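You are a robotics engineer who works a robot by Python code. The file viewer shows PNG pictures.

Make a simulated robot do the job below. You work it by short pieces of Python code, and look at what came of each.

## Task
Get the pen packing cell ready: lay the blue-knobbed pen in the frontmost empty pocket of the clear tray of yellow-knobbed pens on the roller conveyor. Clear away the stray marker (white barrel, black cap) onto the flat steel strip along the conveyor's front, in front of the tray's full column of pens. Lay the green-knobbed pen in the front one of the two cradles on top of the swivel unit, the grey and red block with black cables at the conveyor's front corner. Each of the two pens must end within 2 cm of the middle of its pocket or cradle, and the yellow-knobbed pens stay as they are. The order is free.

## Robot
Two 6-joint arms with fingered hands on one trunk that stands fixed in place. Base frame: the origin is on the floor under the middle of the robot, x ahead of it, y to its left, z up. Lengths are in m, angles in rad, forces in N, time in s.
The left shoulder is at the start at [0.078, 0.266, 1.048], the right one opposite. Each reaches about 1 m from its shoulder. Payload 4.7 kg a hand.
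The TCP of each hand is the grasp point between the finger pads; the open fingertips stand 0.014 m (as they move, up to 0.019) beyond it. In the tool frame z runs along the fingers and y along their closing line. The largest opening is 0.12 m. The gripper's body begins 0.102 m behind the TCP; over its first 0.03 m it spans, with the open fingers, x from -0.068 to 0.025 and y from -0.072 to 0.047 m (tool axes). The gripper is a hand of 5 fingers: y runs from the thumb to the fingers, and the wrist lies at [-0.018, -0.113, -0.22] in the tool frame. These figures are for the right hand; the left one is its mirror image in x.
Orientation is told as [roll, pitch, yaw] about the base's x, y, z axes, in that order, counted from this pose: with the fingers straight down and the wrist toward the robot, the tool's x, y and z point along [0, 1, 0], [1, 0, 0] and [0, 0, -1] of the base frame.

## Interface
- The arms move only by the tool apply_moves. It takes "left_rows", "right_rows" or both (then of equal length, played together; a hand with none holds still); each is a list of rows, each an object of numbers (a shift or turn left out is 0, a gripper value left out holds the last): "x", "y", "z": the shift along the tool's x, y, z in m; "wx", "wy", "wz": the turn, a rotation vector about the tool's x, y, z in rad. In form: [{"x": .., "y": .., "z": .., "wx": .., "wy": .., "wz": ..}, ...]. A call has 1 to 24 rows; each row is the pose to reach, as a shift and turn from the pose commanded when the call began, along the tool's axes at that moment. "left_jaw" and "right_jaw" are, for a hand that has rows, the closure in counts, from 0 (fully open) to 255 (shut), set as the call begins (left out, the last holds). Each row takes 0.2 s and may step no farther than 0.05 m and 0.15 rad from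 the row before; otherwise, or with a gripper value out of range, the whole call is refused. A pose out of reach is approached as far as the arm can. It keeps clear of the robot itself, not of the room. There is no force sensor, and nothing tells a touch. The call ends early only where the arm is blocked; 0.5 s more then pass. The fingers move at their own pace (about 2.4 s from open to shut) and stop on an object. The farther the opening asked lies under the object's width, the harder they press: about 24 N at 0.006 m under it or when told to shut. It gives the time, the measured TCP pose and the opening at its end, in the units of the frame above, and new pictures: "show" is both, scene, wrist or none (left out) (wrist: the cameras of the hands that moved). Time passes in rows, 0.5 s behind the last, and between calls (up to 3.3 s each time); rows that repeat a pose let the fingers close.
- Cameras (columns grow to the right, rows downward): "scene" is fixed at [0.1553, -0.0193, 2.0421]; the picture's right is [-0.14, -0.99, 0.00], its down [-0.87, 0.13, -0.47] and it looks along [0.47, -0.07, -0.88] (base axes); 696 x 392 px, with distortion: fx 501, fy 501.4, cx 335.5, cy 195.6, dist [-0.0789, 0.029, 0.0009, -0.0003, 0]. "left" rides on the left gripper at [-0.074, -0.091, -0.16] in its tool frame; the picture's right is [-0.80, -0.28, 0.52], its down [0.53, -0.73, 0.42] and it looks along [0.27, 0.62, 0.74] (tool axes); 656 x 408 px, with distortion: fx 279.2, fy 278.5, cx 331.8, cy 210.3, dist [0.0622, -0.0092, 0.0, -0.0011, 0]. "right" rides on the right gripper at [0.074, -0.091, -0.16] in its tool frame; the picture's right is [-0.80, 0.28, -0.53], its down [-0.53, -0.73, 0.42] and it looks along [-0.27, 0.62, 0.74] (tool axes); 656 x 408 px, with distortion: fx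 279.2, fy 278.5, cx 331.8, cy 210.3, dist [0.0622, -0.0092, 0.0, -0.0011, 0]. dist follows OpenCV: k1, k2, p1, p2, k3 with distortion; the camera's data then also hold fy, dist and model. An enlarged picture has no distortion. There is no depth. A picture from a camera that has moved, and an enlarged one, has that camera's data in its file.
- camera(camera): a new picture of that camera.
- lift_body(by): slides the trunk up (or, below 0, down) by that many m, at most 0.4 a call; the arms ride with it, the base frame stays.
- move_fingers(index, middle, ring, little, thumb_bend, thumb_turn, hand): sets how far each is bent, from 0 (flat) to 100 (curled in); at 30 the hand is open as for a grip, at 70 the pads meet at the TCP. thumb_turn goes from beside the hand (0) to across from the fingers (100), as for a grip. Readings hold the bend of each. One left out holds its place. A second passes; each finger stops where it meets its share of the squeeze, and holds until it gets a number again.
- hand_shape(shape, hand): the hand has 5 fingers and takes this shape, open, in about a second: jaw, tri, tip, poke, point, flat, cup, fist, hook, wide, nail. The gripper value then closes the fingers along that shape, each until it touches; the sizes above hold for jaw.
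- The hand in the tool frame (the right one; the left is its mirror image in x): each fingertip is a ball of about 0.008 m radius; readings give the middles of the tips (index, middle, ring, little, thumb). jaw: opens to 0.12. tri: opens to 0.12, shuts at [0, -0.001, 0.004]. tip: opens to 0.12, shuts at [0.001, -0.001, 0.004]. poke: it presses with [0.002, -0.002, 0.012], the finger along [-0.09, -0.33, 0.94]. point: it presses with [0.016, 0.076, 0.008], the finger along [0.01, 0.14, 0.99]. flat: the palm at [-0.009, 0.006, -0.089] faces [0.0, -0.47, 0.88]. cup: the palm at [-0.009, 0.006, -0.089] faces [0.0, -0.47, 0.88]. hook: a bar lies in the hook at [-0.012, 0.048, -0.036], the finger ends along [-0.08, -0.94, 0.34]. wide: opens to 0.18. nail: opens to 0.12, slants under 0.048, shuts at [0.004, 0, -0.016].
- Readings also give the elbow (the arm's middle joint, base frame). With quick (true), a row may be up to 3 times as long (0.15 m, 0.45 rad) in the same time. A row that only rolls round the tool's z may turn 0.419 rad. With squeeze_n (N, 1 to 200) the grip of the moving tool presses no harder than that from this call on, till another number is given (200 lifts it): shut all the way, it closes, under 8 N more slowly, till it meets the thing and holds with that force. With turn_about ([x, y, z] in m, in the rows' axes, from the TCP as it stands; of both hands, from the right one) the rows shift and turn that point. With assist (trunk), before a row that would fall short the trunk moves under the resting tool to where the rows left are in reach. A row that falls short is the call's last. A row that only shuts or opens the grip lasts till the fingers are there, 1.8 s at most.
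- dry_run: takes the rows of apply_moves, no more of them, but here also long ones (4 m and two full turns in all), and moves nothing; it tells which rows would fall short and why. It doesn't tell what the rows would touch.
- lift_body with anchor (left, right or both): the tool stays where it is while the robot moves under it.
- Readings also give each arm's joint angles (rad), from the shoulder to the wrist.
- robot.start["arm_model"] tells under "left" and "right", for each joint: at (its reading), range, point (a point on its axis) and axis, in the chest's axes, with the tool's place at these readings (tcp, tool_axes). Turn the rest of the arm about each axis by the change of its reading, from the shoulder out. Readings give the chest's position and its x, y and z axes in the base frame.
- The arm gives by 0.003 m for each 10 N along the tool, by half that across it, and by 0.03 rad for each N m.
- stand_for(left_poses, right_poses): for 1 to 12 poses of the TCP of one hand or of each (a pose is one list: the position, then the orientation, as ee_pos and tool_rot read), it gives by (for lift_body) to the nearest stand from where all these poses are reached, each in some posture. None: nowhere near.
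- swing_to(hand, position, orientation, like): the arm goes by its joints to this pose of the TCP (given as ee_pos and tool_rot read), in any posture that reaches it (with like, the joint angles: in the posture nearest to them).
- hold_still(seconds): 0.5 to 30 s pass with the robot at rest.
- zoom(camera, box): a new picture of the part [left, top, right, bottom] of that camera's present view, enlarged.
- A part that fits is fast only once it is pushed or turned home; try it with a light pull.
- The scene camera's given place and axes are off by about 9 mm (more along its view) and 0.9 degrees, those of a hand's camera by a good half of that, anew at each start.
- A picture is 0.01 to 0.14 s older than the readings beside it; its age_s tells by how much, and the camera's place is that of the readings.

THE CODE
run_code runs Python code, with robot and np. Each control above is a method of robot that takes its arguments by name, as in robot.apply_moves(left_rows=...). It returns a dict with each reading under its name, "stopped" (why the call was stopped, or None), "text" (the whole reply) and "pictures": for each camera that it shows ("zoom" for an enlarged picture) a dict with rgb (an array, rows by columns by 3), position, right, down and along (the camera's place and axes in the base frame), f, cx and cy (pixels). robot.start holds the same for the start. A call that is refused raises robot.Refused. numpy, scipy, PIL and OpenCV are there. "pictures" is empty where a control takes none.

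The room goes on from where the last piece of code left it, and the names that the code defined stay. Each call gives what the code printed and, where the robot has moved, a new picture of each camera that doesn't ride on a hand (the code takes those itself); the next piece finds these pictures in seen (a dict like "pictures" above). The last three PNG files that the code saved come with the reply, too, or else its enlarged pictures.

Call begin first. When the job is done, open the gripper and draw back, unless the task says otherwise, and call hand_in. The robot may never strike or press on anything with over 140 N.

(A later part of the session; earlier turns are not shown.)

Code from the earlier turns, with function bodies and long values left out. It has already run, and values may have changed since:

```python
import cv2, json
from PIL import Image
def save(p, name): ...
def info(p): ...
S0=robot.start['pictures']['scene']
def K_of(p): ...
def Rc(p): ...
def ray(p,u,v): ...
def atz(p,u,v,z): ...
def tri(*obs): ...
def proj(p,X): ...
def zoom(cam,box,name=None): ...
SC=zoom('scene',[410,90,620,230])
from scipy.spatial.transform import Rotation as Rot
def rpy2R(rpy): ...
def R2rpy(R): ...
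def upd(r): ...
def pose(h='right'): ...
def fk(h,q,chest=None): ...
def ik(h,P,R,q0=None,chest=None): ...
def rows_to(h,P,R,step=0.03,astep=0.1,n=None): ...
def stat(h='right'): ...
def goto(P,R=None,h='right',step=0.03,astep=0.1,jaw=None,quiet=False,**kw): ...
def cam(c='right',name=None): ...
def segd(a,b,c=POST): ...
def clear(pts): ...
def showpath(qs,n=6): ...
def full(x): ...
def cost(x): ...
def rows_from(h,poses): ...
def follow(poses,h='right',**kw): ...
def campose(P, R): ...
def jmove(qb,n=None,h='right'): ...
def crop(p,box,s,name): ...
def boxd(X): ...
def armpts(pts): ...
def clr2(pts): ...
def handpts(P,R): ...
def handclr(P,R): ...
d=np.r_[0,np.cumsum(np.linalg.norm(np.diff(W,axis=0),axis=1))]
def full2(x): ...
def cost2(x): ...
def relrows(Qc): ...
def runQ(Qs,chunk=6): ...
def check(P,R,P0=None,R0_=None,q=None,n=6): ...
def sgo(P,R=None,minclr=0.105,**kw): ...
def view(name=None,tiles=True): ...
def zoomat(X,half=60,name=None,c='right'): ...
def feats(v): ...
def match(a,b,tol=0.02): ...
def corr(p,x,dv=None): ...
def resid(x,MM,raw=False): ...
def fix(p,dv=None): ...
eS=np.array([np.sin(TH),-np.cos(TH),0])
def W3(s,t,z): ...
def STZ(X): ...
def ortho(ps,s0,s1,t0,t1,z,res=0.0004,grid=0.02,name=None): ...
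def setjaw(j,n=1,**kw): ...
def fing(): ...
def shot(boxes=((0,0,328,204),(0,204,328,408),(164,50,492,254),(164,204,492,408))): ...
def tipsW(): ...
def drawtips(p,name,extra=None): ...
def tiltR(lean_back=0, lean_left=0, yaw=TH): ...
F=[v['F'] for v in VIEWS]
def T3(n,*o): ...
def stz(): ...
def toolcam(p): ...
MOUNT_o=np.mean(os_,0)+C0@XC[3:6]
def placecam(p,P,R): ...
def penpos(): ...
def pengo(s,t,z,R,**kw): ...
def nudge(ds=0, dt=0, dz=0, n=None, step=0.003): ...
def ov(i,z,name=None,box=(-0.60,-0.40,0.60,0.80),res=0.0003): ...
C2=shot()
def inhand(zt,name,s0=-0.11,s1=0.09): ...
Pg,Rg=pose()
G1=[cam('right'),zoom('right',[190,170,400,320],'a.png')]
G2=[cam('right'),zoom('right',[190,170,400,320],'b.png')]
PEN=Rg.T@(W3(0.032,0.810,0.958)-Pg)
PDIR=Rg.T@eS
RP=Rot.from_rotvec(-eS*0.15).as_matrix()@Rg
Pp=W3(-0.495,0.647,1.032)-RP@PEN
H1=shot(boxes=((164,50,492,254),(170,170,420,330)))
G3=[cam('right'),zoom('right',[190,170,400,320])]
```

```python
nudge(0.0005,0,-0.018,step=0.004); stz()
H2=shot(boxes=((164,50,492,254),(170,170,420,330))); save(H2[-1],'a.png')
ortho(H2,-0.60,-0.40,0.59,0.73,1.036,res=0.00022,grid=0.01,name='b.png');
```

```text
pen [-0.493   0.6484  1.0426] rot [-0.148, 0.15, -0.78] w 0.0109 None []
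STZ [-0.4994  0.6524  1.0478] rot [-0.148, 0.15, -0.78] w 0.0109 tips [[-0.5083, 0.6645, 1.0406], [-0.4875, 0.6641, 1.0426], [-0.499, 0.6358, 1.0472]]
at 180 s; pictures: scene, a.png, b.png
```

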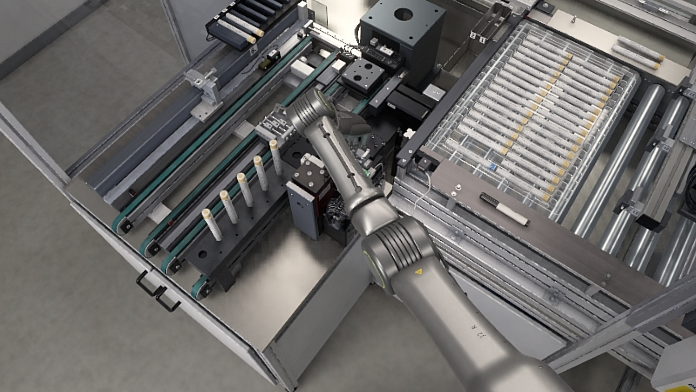

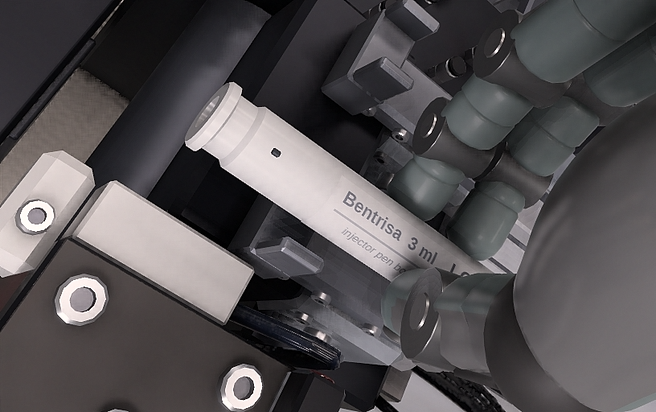

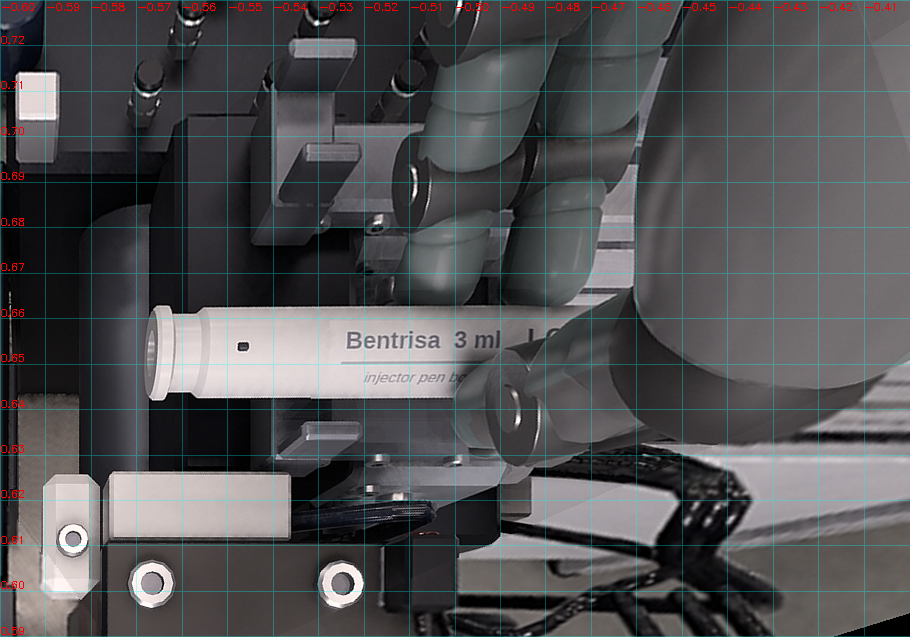

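```python
nudge(0,-0.002,-0.001)
nudge(0,0,-0.006,step=0.002); stz()
G4=[cam('right'),zoom('right',[190,170,400,320])]
nudge(0,0,-0.003,step=0.001); stz()
G5=[cam('right'),zoom('right',[190,170,400,320])]
H3=shot(boxes=((164,50,492,254),(170,170,420,330))); save(H3[-1],'a.png')
ortho(H3,-0.60,-0.40,0.59,0.73,1.033,res=0.00022,grid=0.01,name='b.png')
Image.fromarray(np.vstack([ortho([placecam(p,Pg,Rg) for p in G],-0.06,0.12,0.78,0.84,0.958,res=0.0002,grid=0.01) for G in (G3,G4,G5)])).save('c.png')
```

```text
pen [-0.4931  0.646   1.0434] rot [-0.148, 0.15, -0.78] w 0.0109 None []
pen [-0.4917  0.6467  1.0361] rot [-0.148, 0.15, -0.78] w 0.0106 None []
STZ [-0.4981  0.6507  1.0413] rot [-0.148, 0.15, -0.78] w 0.0106 tips [[-0.5071, 0.6628, 1.0341], [-0.4862, 0.6624, 1.0361], [-0.4977, 0.6341, 1.0407]]
pen [-0.4932  0.6466  1.0338] rot [-0.148, 0.15, -0.78] w 0.0107 None []
STZ [-0.4996  0.6506  1.039 ] rot [-0.148, 0.15, -0.78] w 0.0107 tips [[-0.5086, 0.6627, 1.0318], [-0.4877, 0.6623, 1.0338], [-0.4992, 0.634, 1.0384]]
at 183 s; pictures: scene, a.png, b.png, c.png
```

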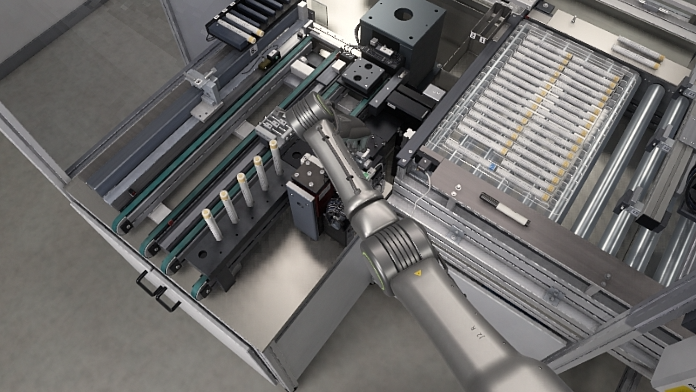

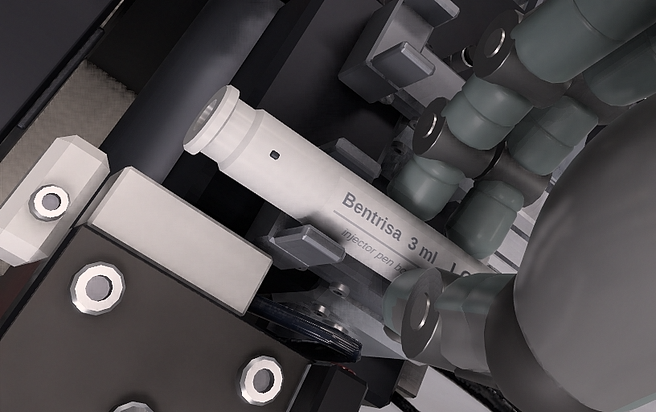

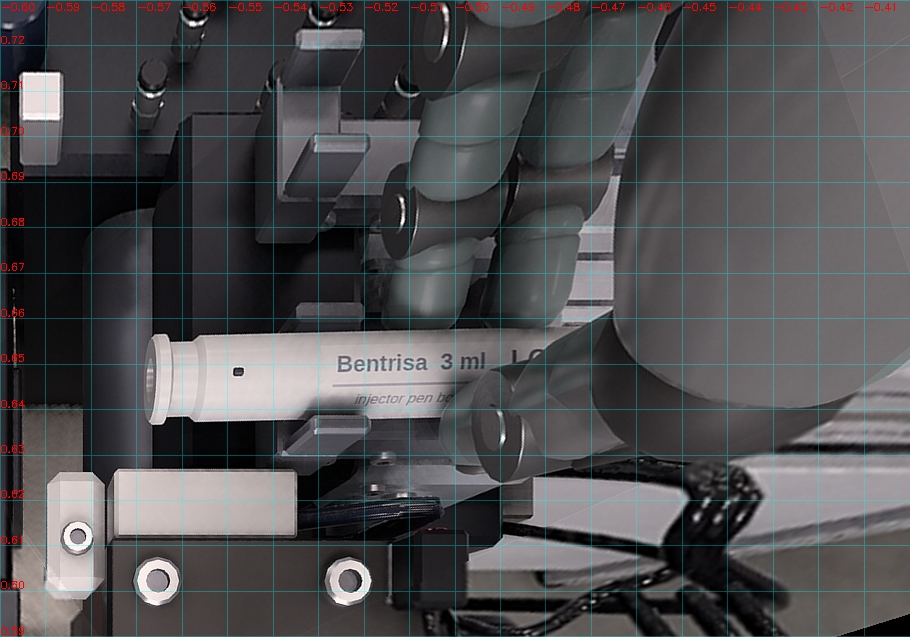

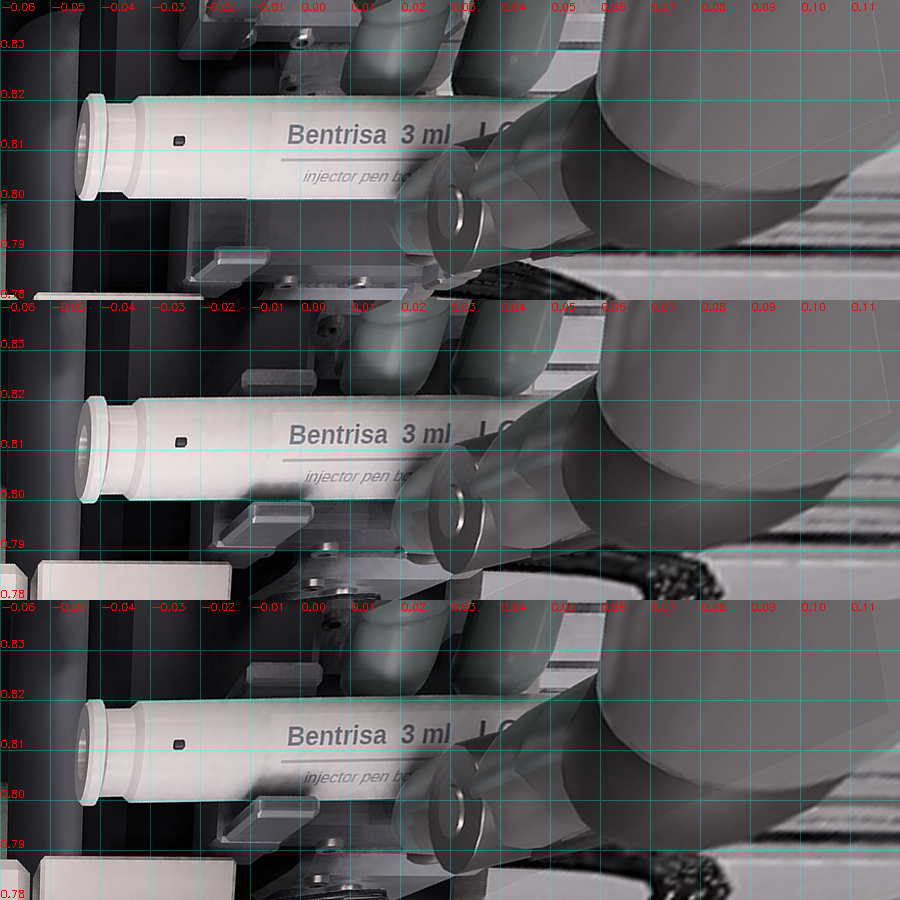

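```python
nudge(0,0,-0.001); stz()
setjaw(208,3); fing(); stz()
setjaw(195,3); fing(); stz()
H4=shot(boxes=((164,50,492,254),(170,170,420,330))); save(H4[-1],'a.png')
ortho(H4,-0.60,-0.40,0.59,0.73,1.033,res=0.00022,grid=0.01,name='b.png');
```

```text
pen [-0.4931  0.6465  1.0335] rot [-0.148, 0.15, -0.78] w 0.0107 None []
STZ [-0.4995  0.6505  1.0387] rot [-0.148, 0.15, -0.78] w 0.0107 tips [[-0.5085, 0.6627, 1.0315], [-0.4876, 0.6623, 1.0335], [-0.4992, 0.634, 1.0381]]
tri w 0.0201 bend [62.0, 62.0, 95.0, 96.0, 63.0, 100.0] tips [[0.0104, 0.0196, 0.0042], [-0.0096, 0.0194, 0.0047], [-0.0281, -0.0081, -0.0662], [-0.0426, -0.0099, -0.074], [-0.0007, -0.0208, 0.0037]]
STZ [-0.4984  0.6511  1.0366] rot [-0.148, 0.15, -0.78] w 0.0201 tips [[-0.5081, 0.6696, 1.028], [-0.4883, 0.6699, 1.0305], [-0.497, 0.63, 1.0362]]
tri w 0.0256 bend [60.0, 60.0, 95.0, 96.0, 62.0, 100.0] tips [[0.0096, 0.0235, 0.0052], [-0.0094, 0.0228, 0.0055], [-0.0281, -0.0081, -0.0662], [-0.0426, -0.0099, -0.074], [0.0006, -0.0229, 0.0036]]
STZ [-0.4979  0.6512  1.0363] rot [-0.148, 0.15, -0.78] w 0.0256 tips [[-0.5068, 0.6735, 1.0263], [-0.488, 0.6732, 1.0289], [-0.4979, 0.6281, 1.0361]]
at 186 s; pictures: scene, a.png, b.png
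```

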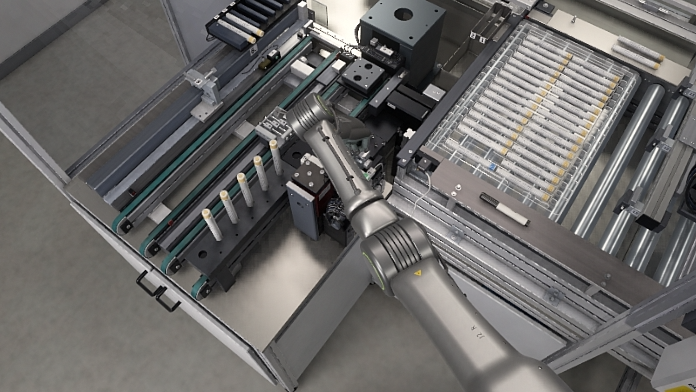

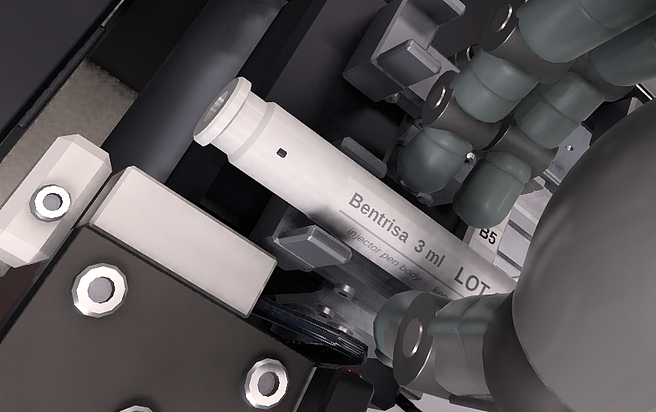

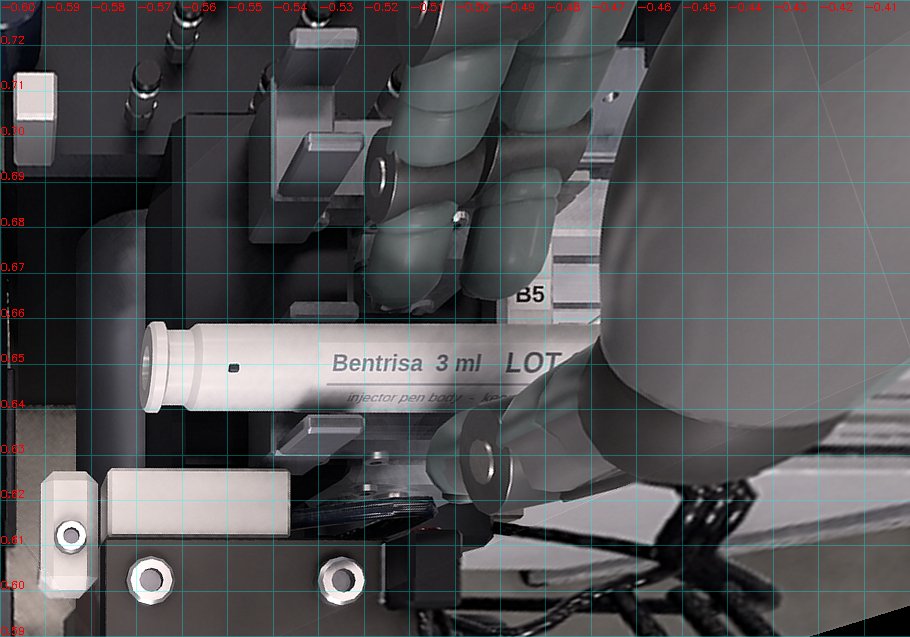

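```python
nudge(0,-0.001,0.02,step=0.004)
nudge(0,0,0.06,step=0.015)
sgo(W3(-0.38,0.66,1.13),tiltR(-0.1,0,-0.5),quiet=True,step=0.02); stat()
J1=shot(); u,v=proj(J1[0],W3(-0.5,0.647,1.03))[0]; print(u,v)
save(J1[0],'a.png')
ortho(J1,-0.60,-0.40,0.59,0.73,1.032,res=0.00022,grid=0.01,name='b.png');
```

```text
pen [-0.4928  0.6462  1.0529] rot [-0.148, 0.15, -0.78] w 0.0256 None []
pen [-0.4926  0.6464  1.1113] rot [-0.151, 0.156, -0.781] w 0.0256 None []
t 191.2 pos [ 0.7331 -0.1985  1.1311] rot [-0.028 -0.094 -0.5  ] w 0.0257 elbow [ 0.356 -0.204  1.141] q [ 0.67 -0.07  0.    1.71 -0.49 -1.73  0.49] chest [0.003 0.003 1.459] stopped None
163.8214722152751 219.12840514124773
at 191 s; pictures: scene, a.png, b.png
```

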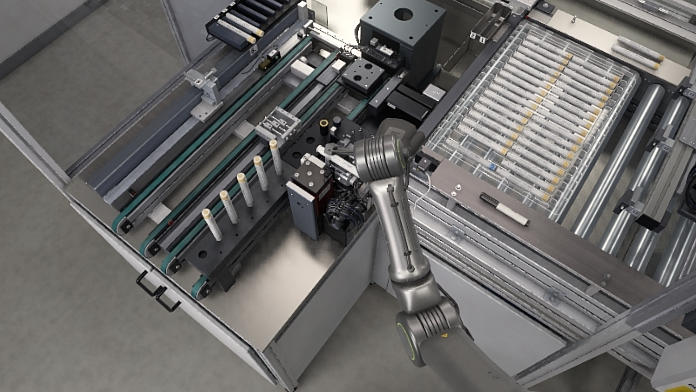

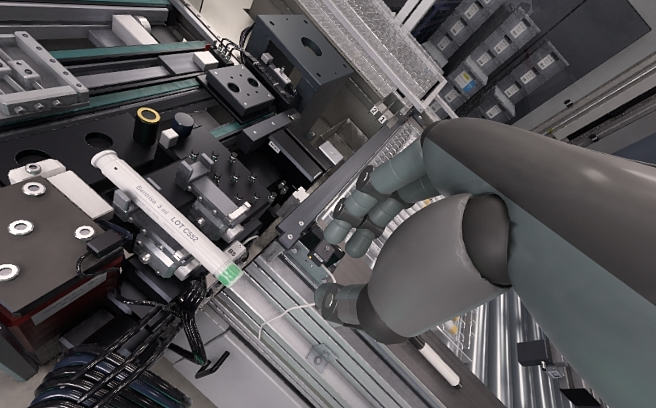

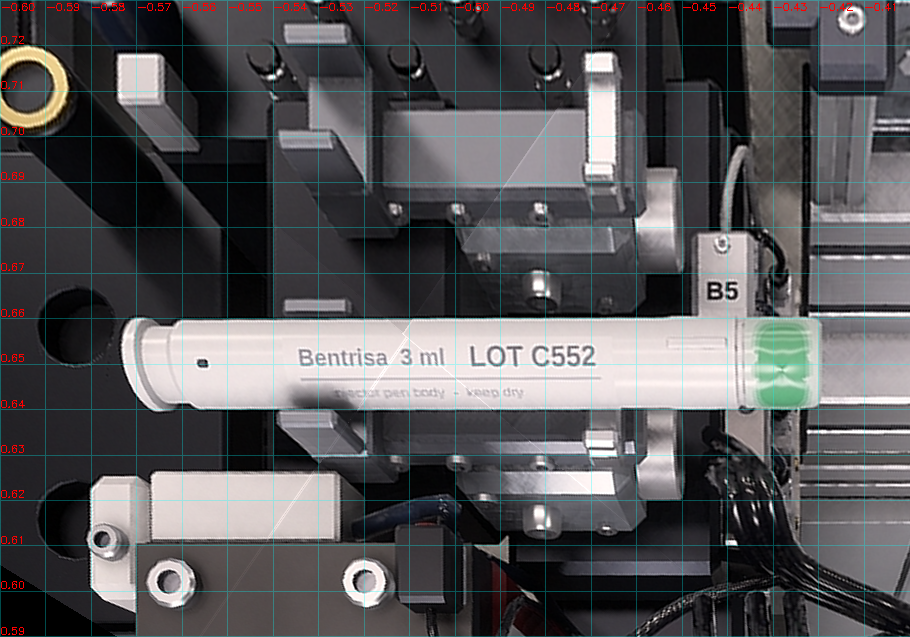

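```python
for P,R in [((0.58,-0.22,1.13),rpy2R([0.1,-0.25,0])),((0.47,-0.24,1.10),rpy2R([0.25,-0.25,0.15]))]:
    print(check(P,R)); sgo(P,R,step=0.025,minclr=0.14)
upd(robot.hand_shape(shape='jaw',hand='right')); setjaw(0,2); upd(robot.hold_still(seconds=3)); fing()
S1=cam('scene')
d=np.abs(cv2.GaussianBlur(S1['rgb'].astype(float),(3,3),0)-cv2.GaussianBlur(S0['rgb'].astype(float),(3,3),0)).max(2)
Image.fromarray(np.clip(d*4,0,255).astype(np.uint8)).resize((1044,588)).save('a.png')
SC1=zoom('scene',[410,90,620,230],'b.png'); SB1=zoom('scene',[305,120,405,200],'c.png')
```

```text
{'q': array([ 0.2574,  0.0892,  0.    ,  2.3272,  0.0981, -1.6696,  0.1788]), 'clr': array([0.3786, 0.3384]), 'err': np.float64(1.0676929889889619e-08), 'lim': np.float64(0.18602227867597954), 'elbow': array([ 0.2156, -0.2953,  1.056 ])}
t 193.3 pos [ 0.5822 -0.2207  1.1305] rot [ 0.102 -0.254  0.   ] w 0.0257 elbow [ 0.214 -0.298  1.054] q [ 0.26  0.08  0.    2.33  0.09 -1.66  0.18] chest [0.003 0.003 1.459] stopped None
{'q': array([-0.0377,  0.3698,  0.    ,  2.4837,  0.5351, -1.4427,  0.3126]), 'clr': array([0.305 , 0.2233]), 'err': np.float64(9.86650347922948e-09), 'lim': np.float64(0.029573577029528675), 'elbow': array([ 0.0874, -0.4188,  1.0604])}
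Traceback (most recent call last):
  File "code78", line 3, in <module>
    print(check(P,R)); sgo(P,R,step=0.025,minclr=0.14)
                       ~~~^^^^^^^^^^^^^^^^^^^^^^^^^^^^
  File "code34", line 16, in sgo
    raise RuntimeError('unsafe %s'%c)
RuntimeError: unsafe {'q': array([-0.0377,  0.3698,  0.    ,  2.4837,  0.5351, -1.4427,  0.3126]), 'clr': array([0.305 , 0.2233]), 'err': np.float64(9.86650347922948e-09), 'lim': np.float64(0.029573577029528675), 'elbow': array([ 0.0874, -0.4188,  1.0604])}
at 193 s; pictures: scene
```

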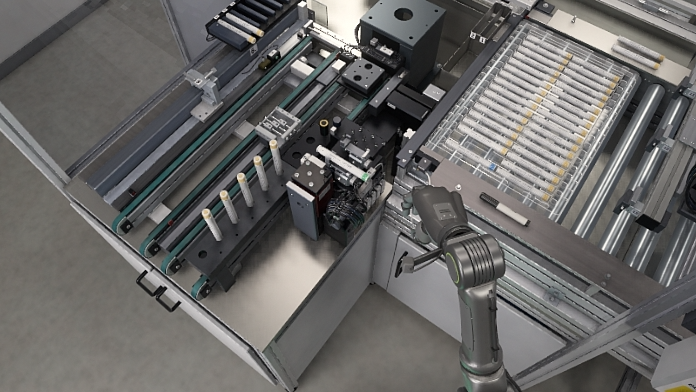

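```python
sgo((0.48,-0.24,1.07),rpy2R([0.2,-0.2,0.15]),step=0.025,minclr=0.14)
upd(robot.hand_shape(shape='jaw',hand='right')); setjaw(0,2); upd(robot.hold_still(seconds=3)); fing()
S1=cam('scene')
d=np.abs(cv2.GaussianBlur(S1['rgb'].astype(float),(3,3),0)-cv2.GaussianBlur(S0['rgb'].astype(float),(3,3),0)).max(2)
Image.fromarray(np.clip(d*4,0,255).astype(np.uint8)).resize((1044,588)).save('a.png')
SC1=zoom('scene',[410,90,620,230]); SB1=zoom('scene',[305,120,405,200],'c.png')
Image.fromarray(np.vstack([SC['rgb'],SC1['rgb']])).save('b.png')
```

```text
t 195.7 pos [ 0.4828 -0.2399  1.0687] rot [ 0.203 -0.2    0.15 ] w 0.0257 elbow [ 0.088 -0.38   1.046] q [-0.03  0.27  0.    2.42  0.45 -1.48  0.2 ] chest [0.002 0.002 1.46 ] stopped None
jaw w 0.1124 bend [31.0, 30.0, 30.0, 31.0, 34.0, 97.0] tips [[0.0068, 0.0677, 0.0043], [-0.0131, 0.0677, 0.005], [-0.0333, 0.0687, 0.0002], [-0.0503, 0.0649, -0.0212], [0.0005, -0.0684, 0.0016]]
at 201 s; pictures: scene, a.png, c.png, b.png
```

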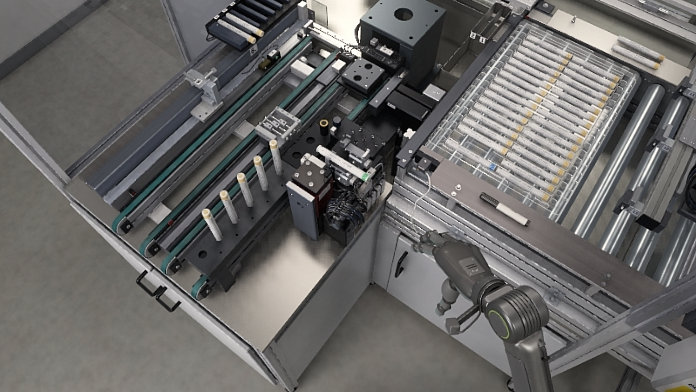

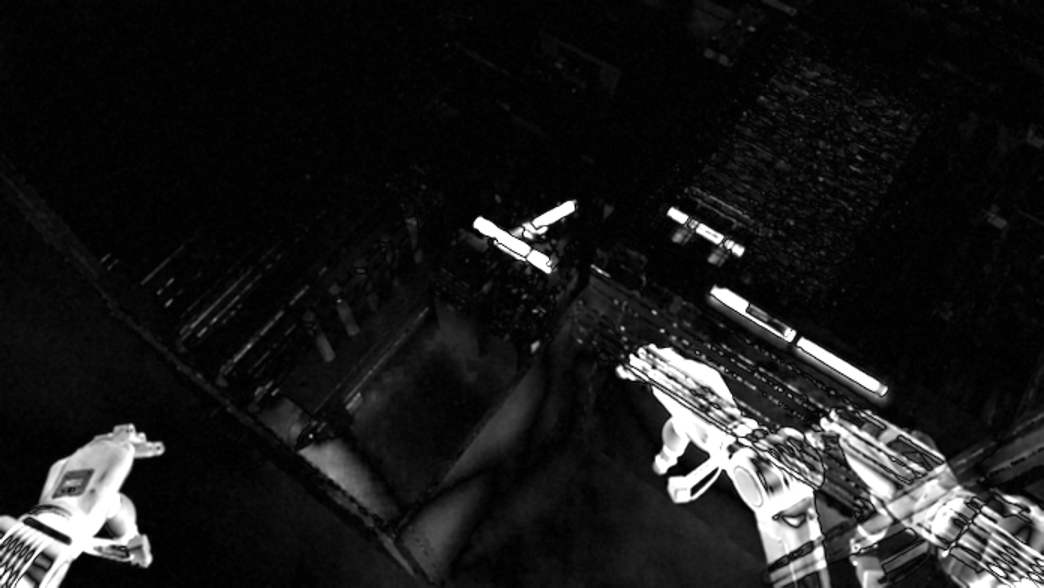

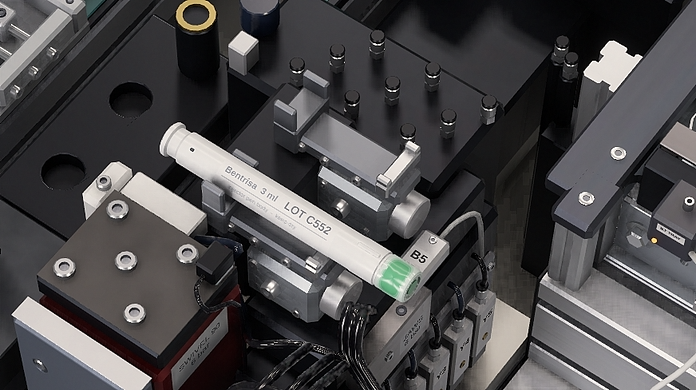

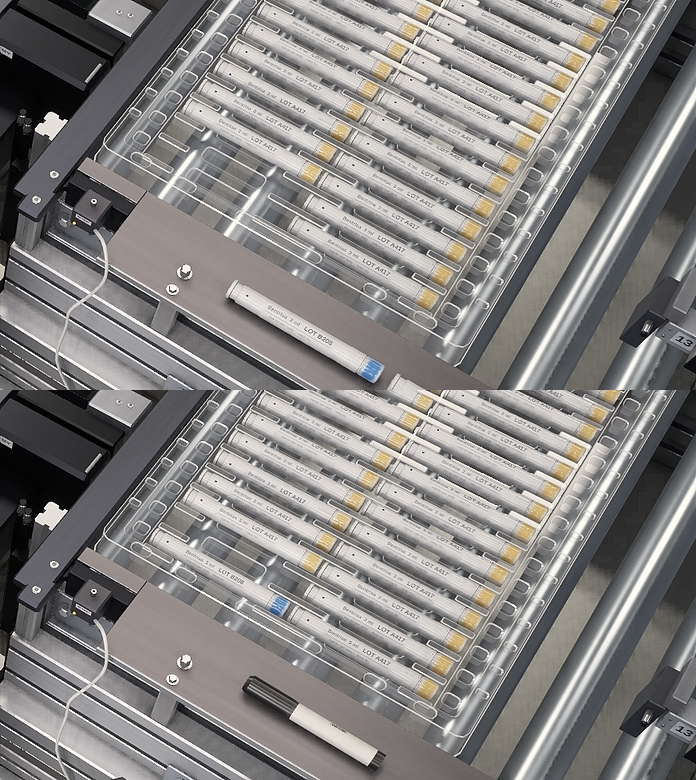

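Request:
hand_in()

```text
Handed in.
```

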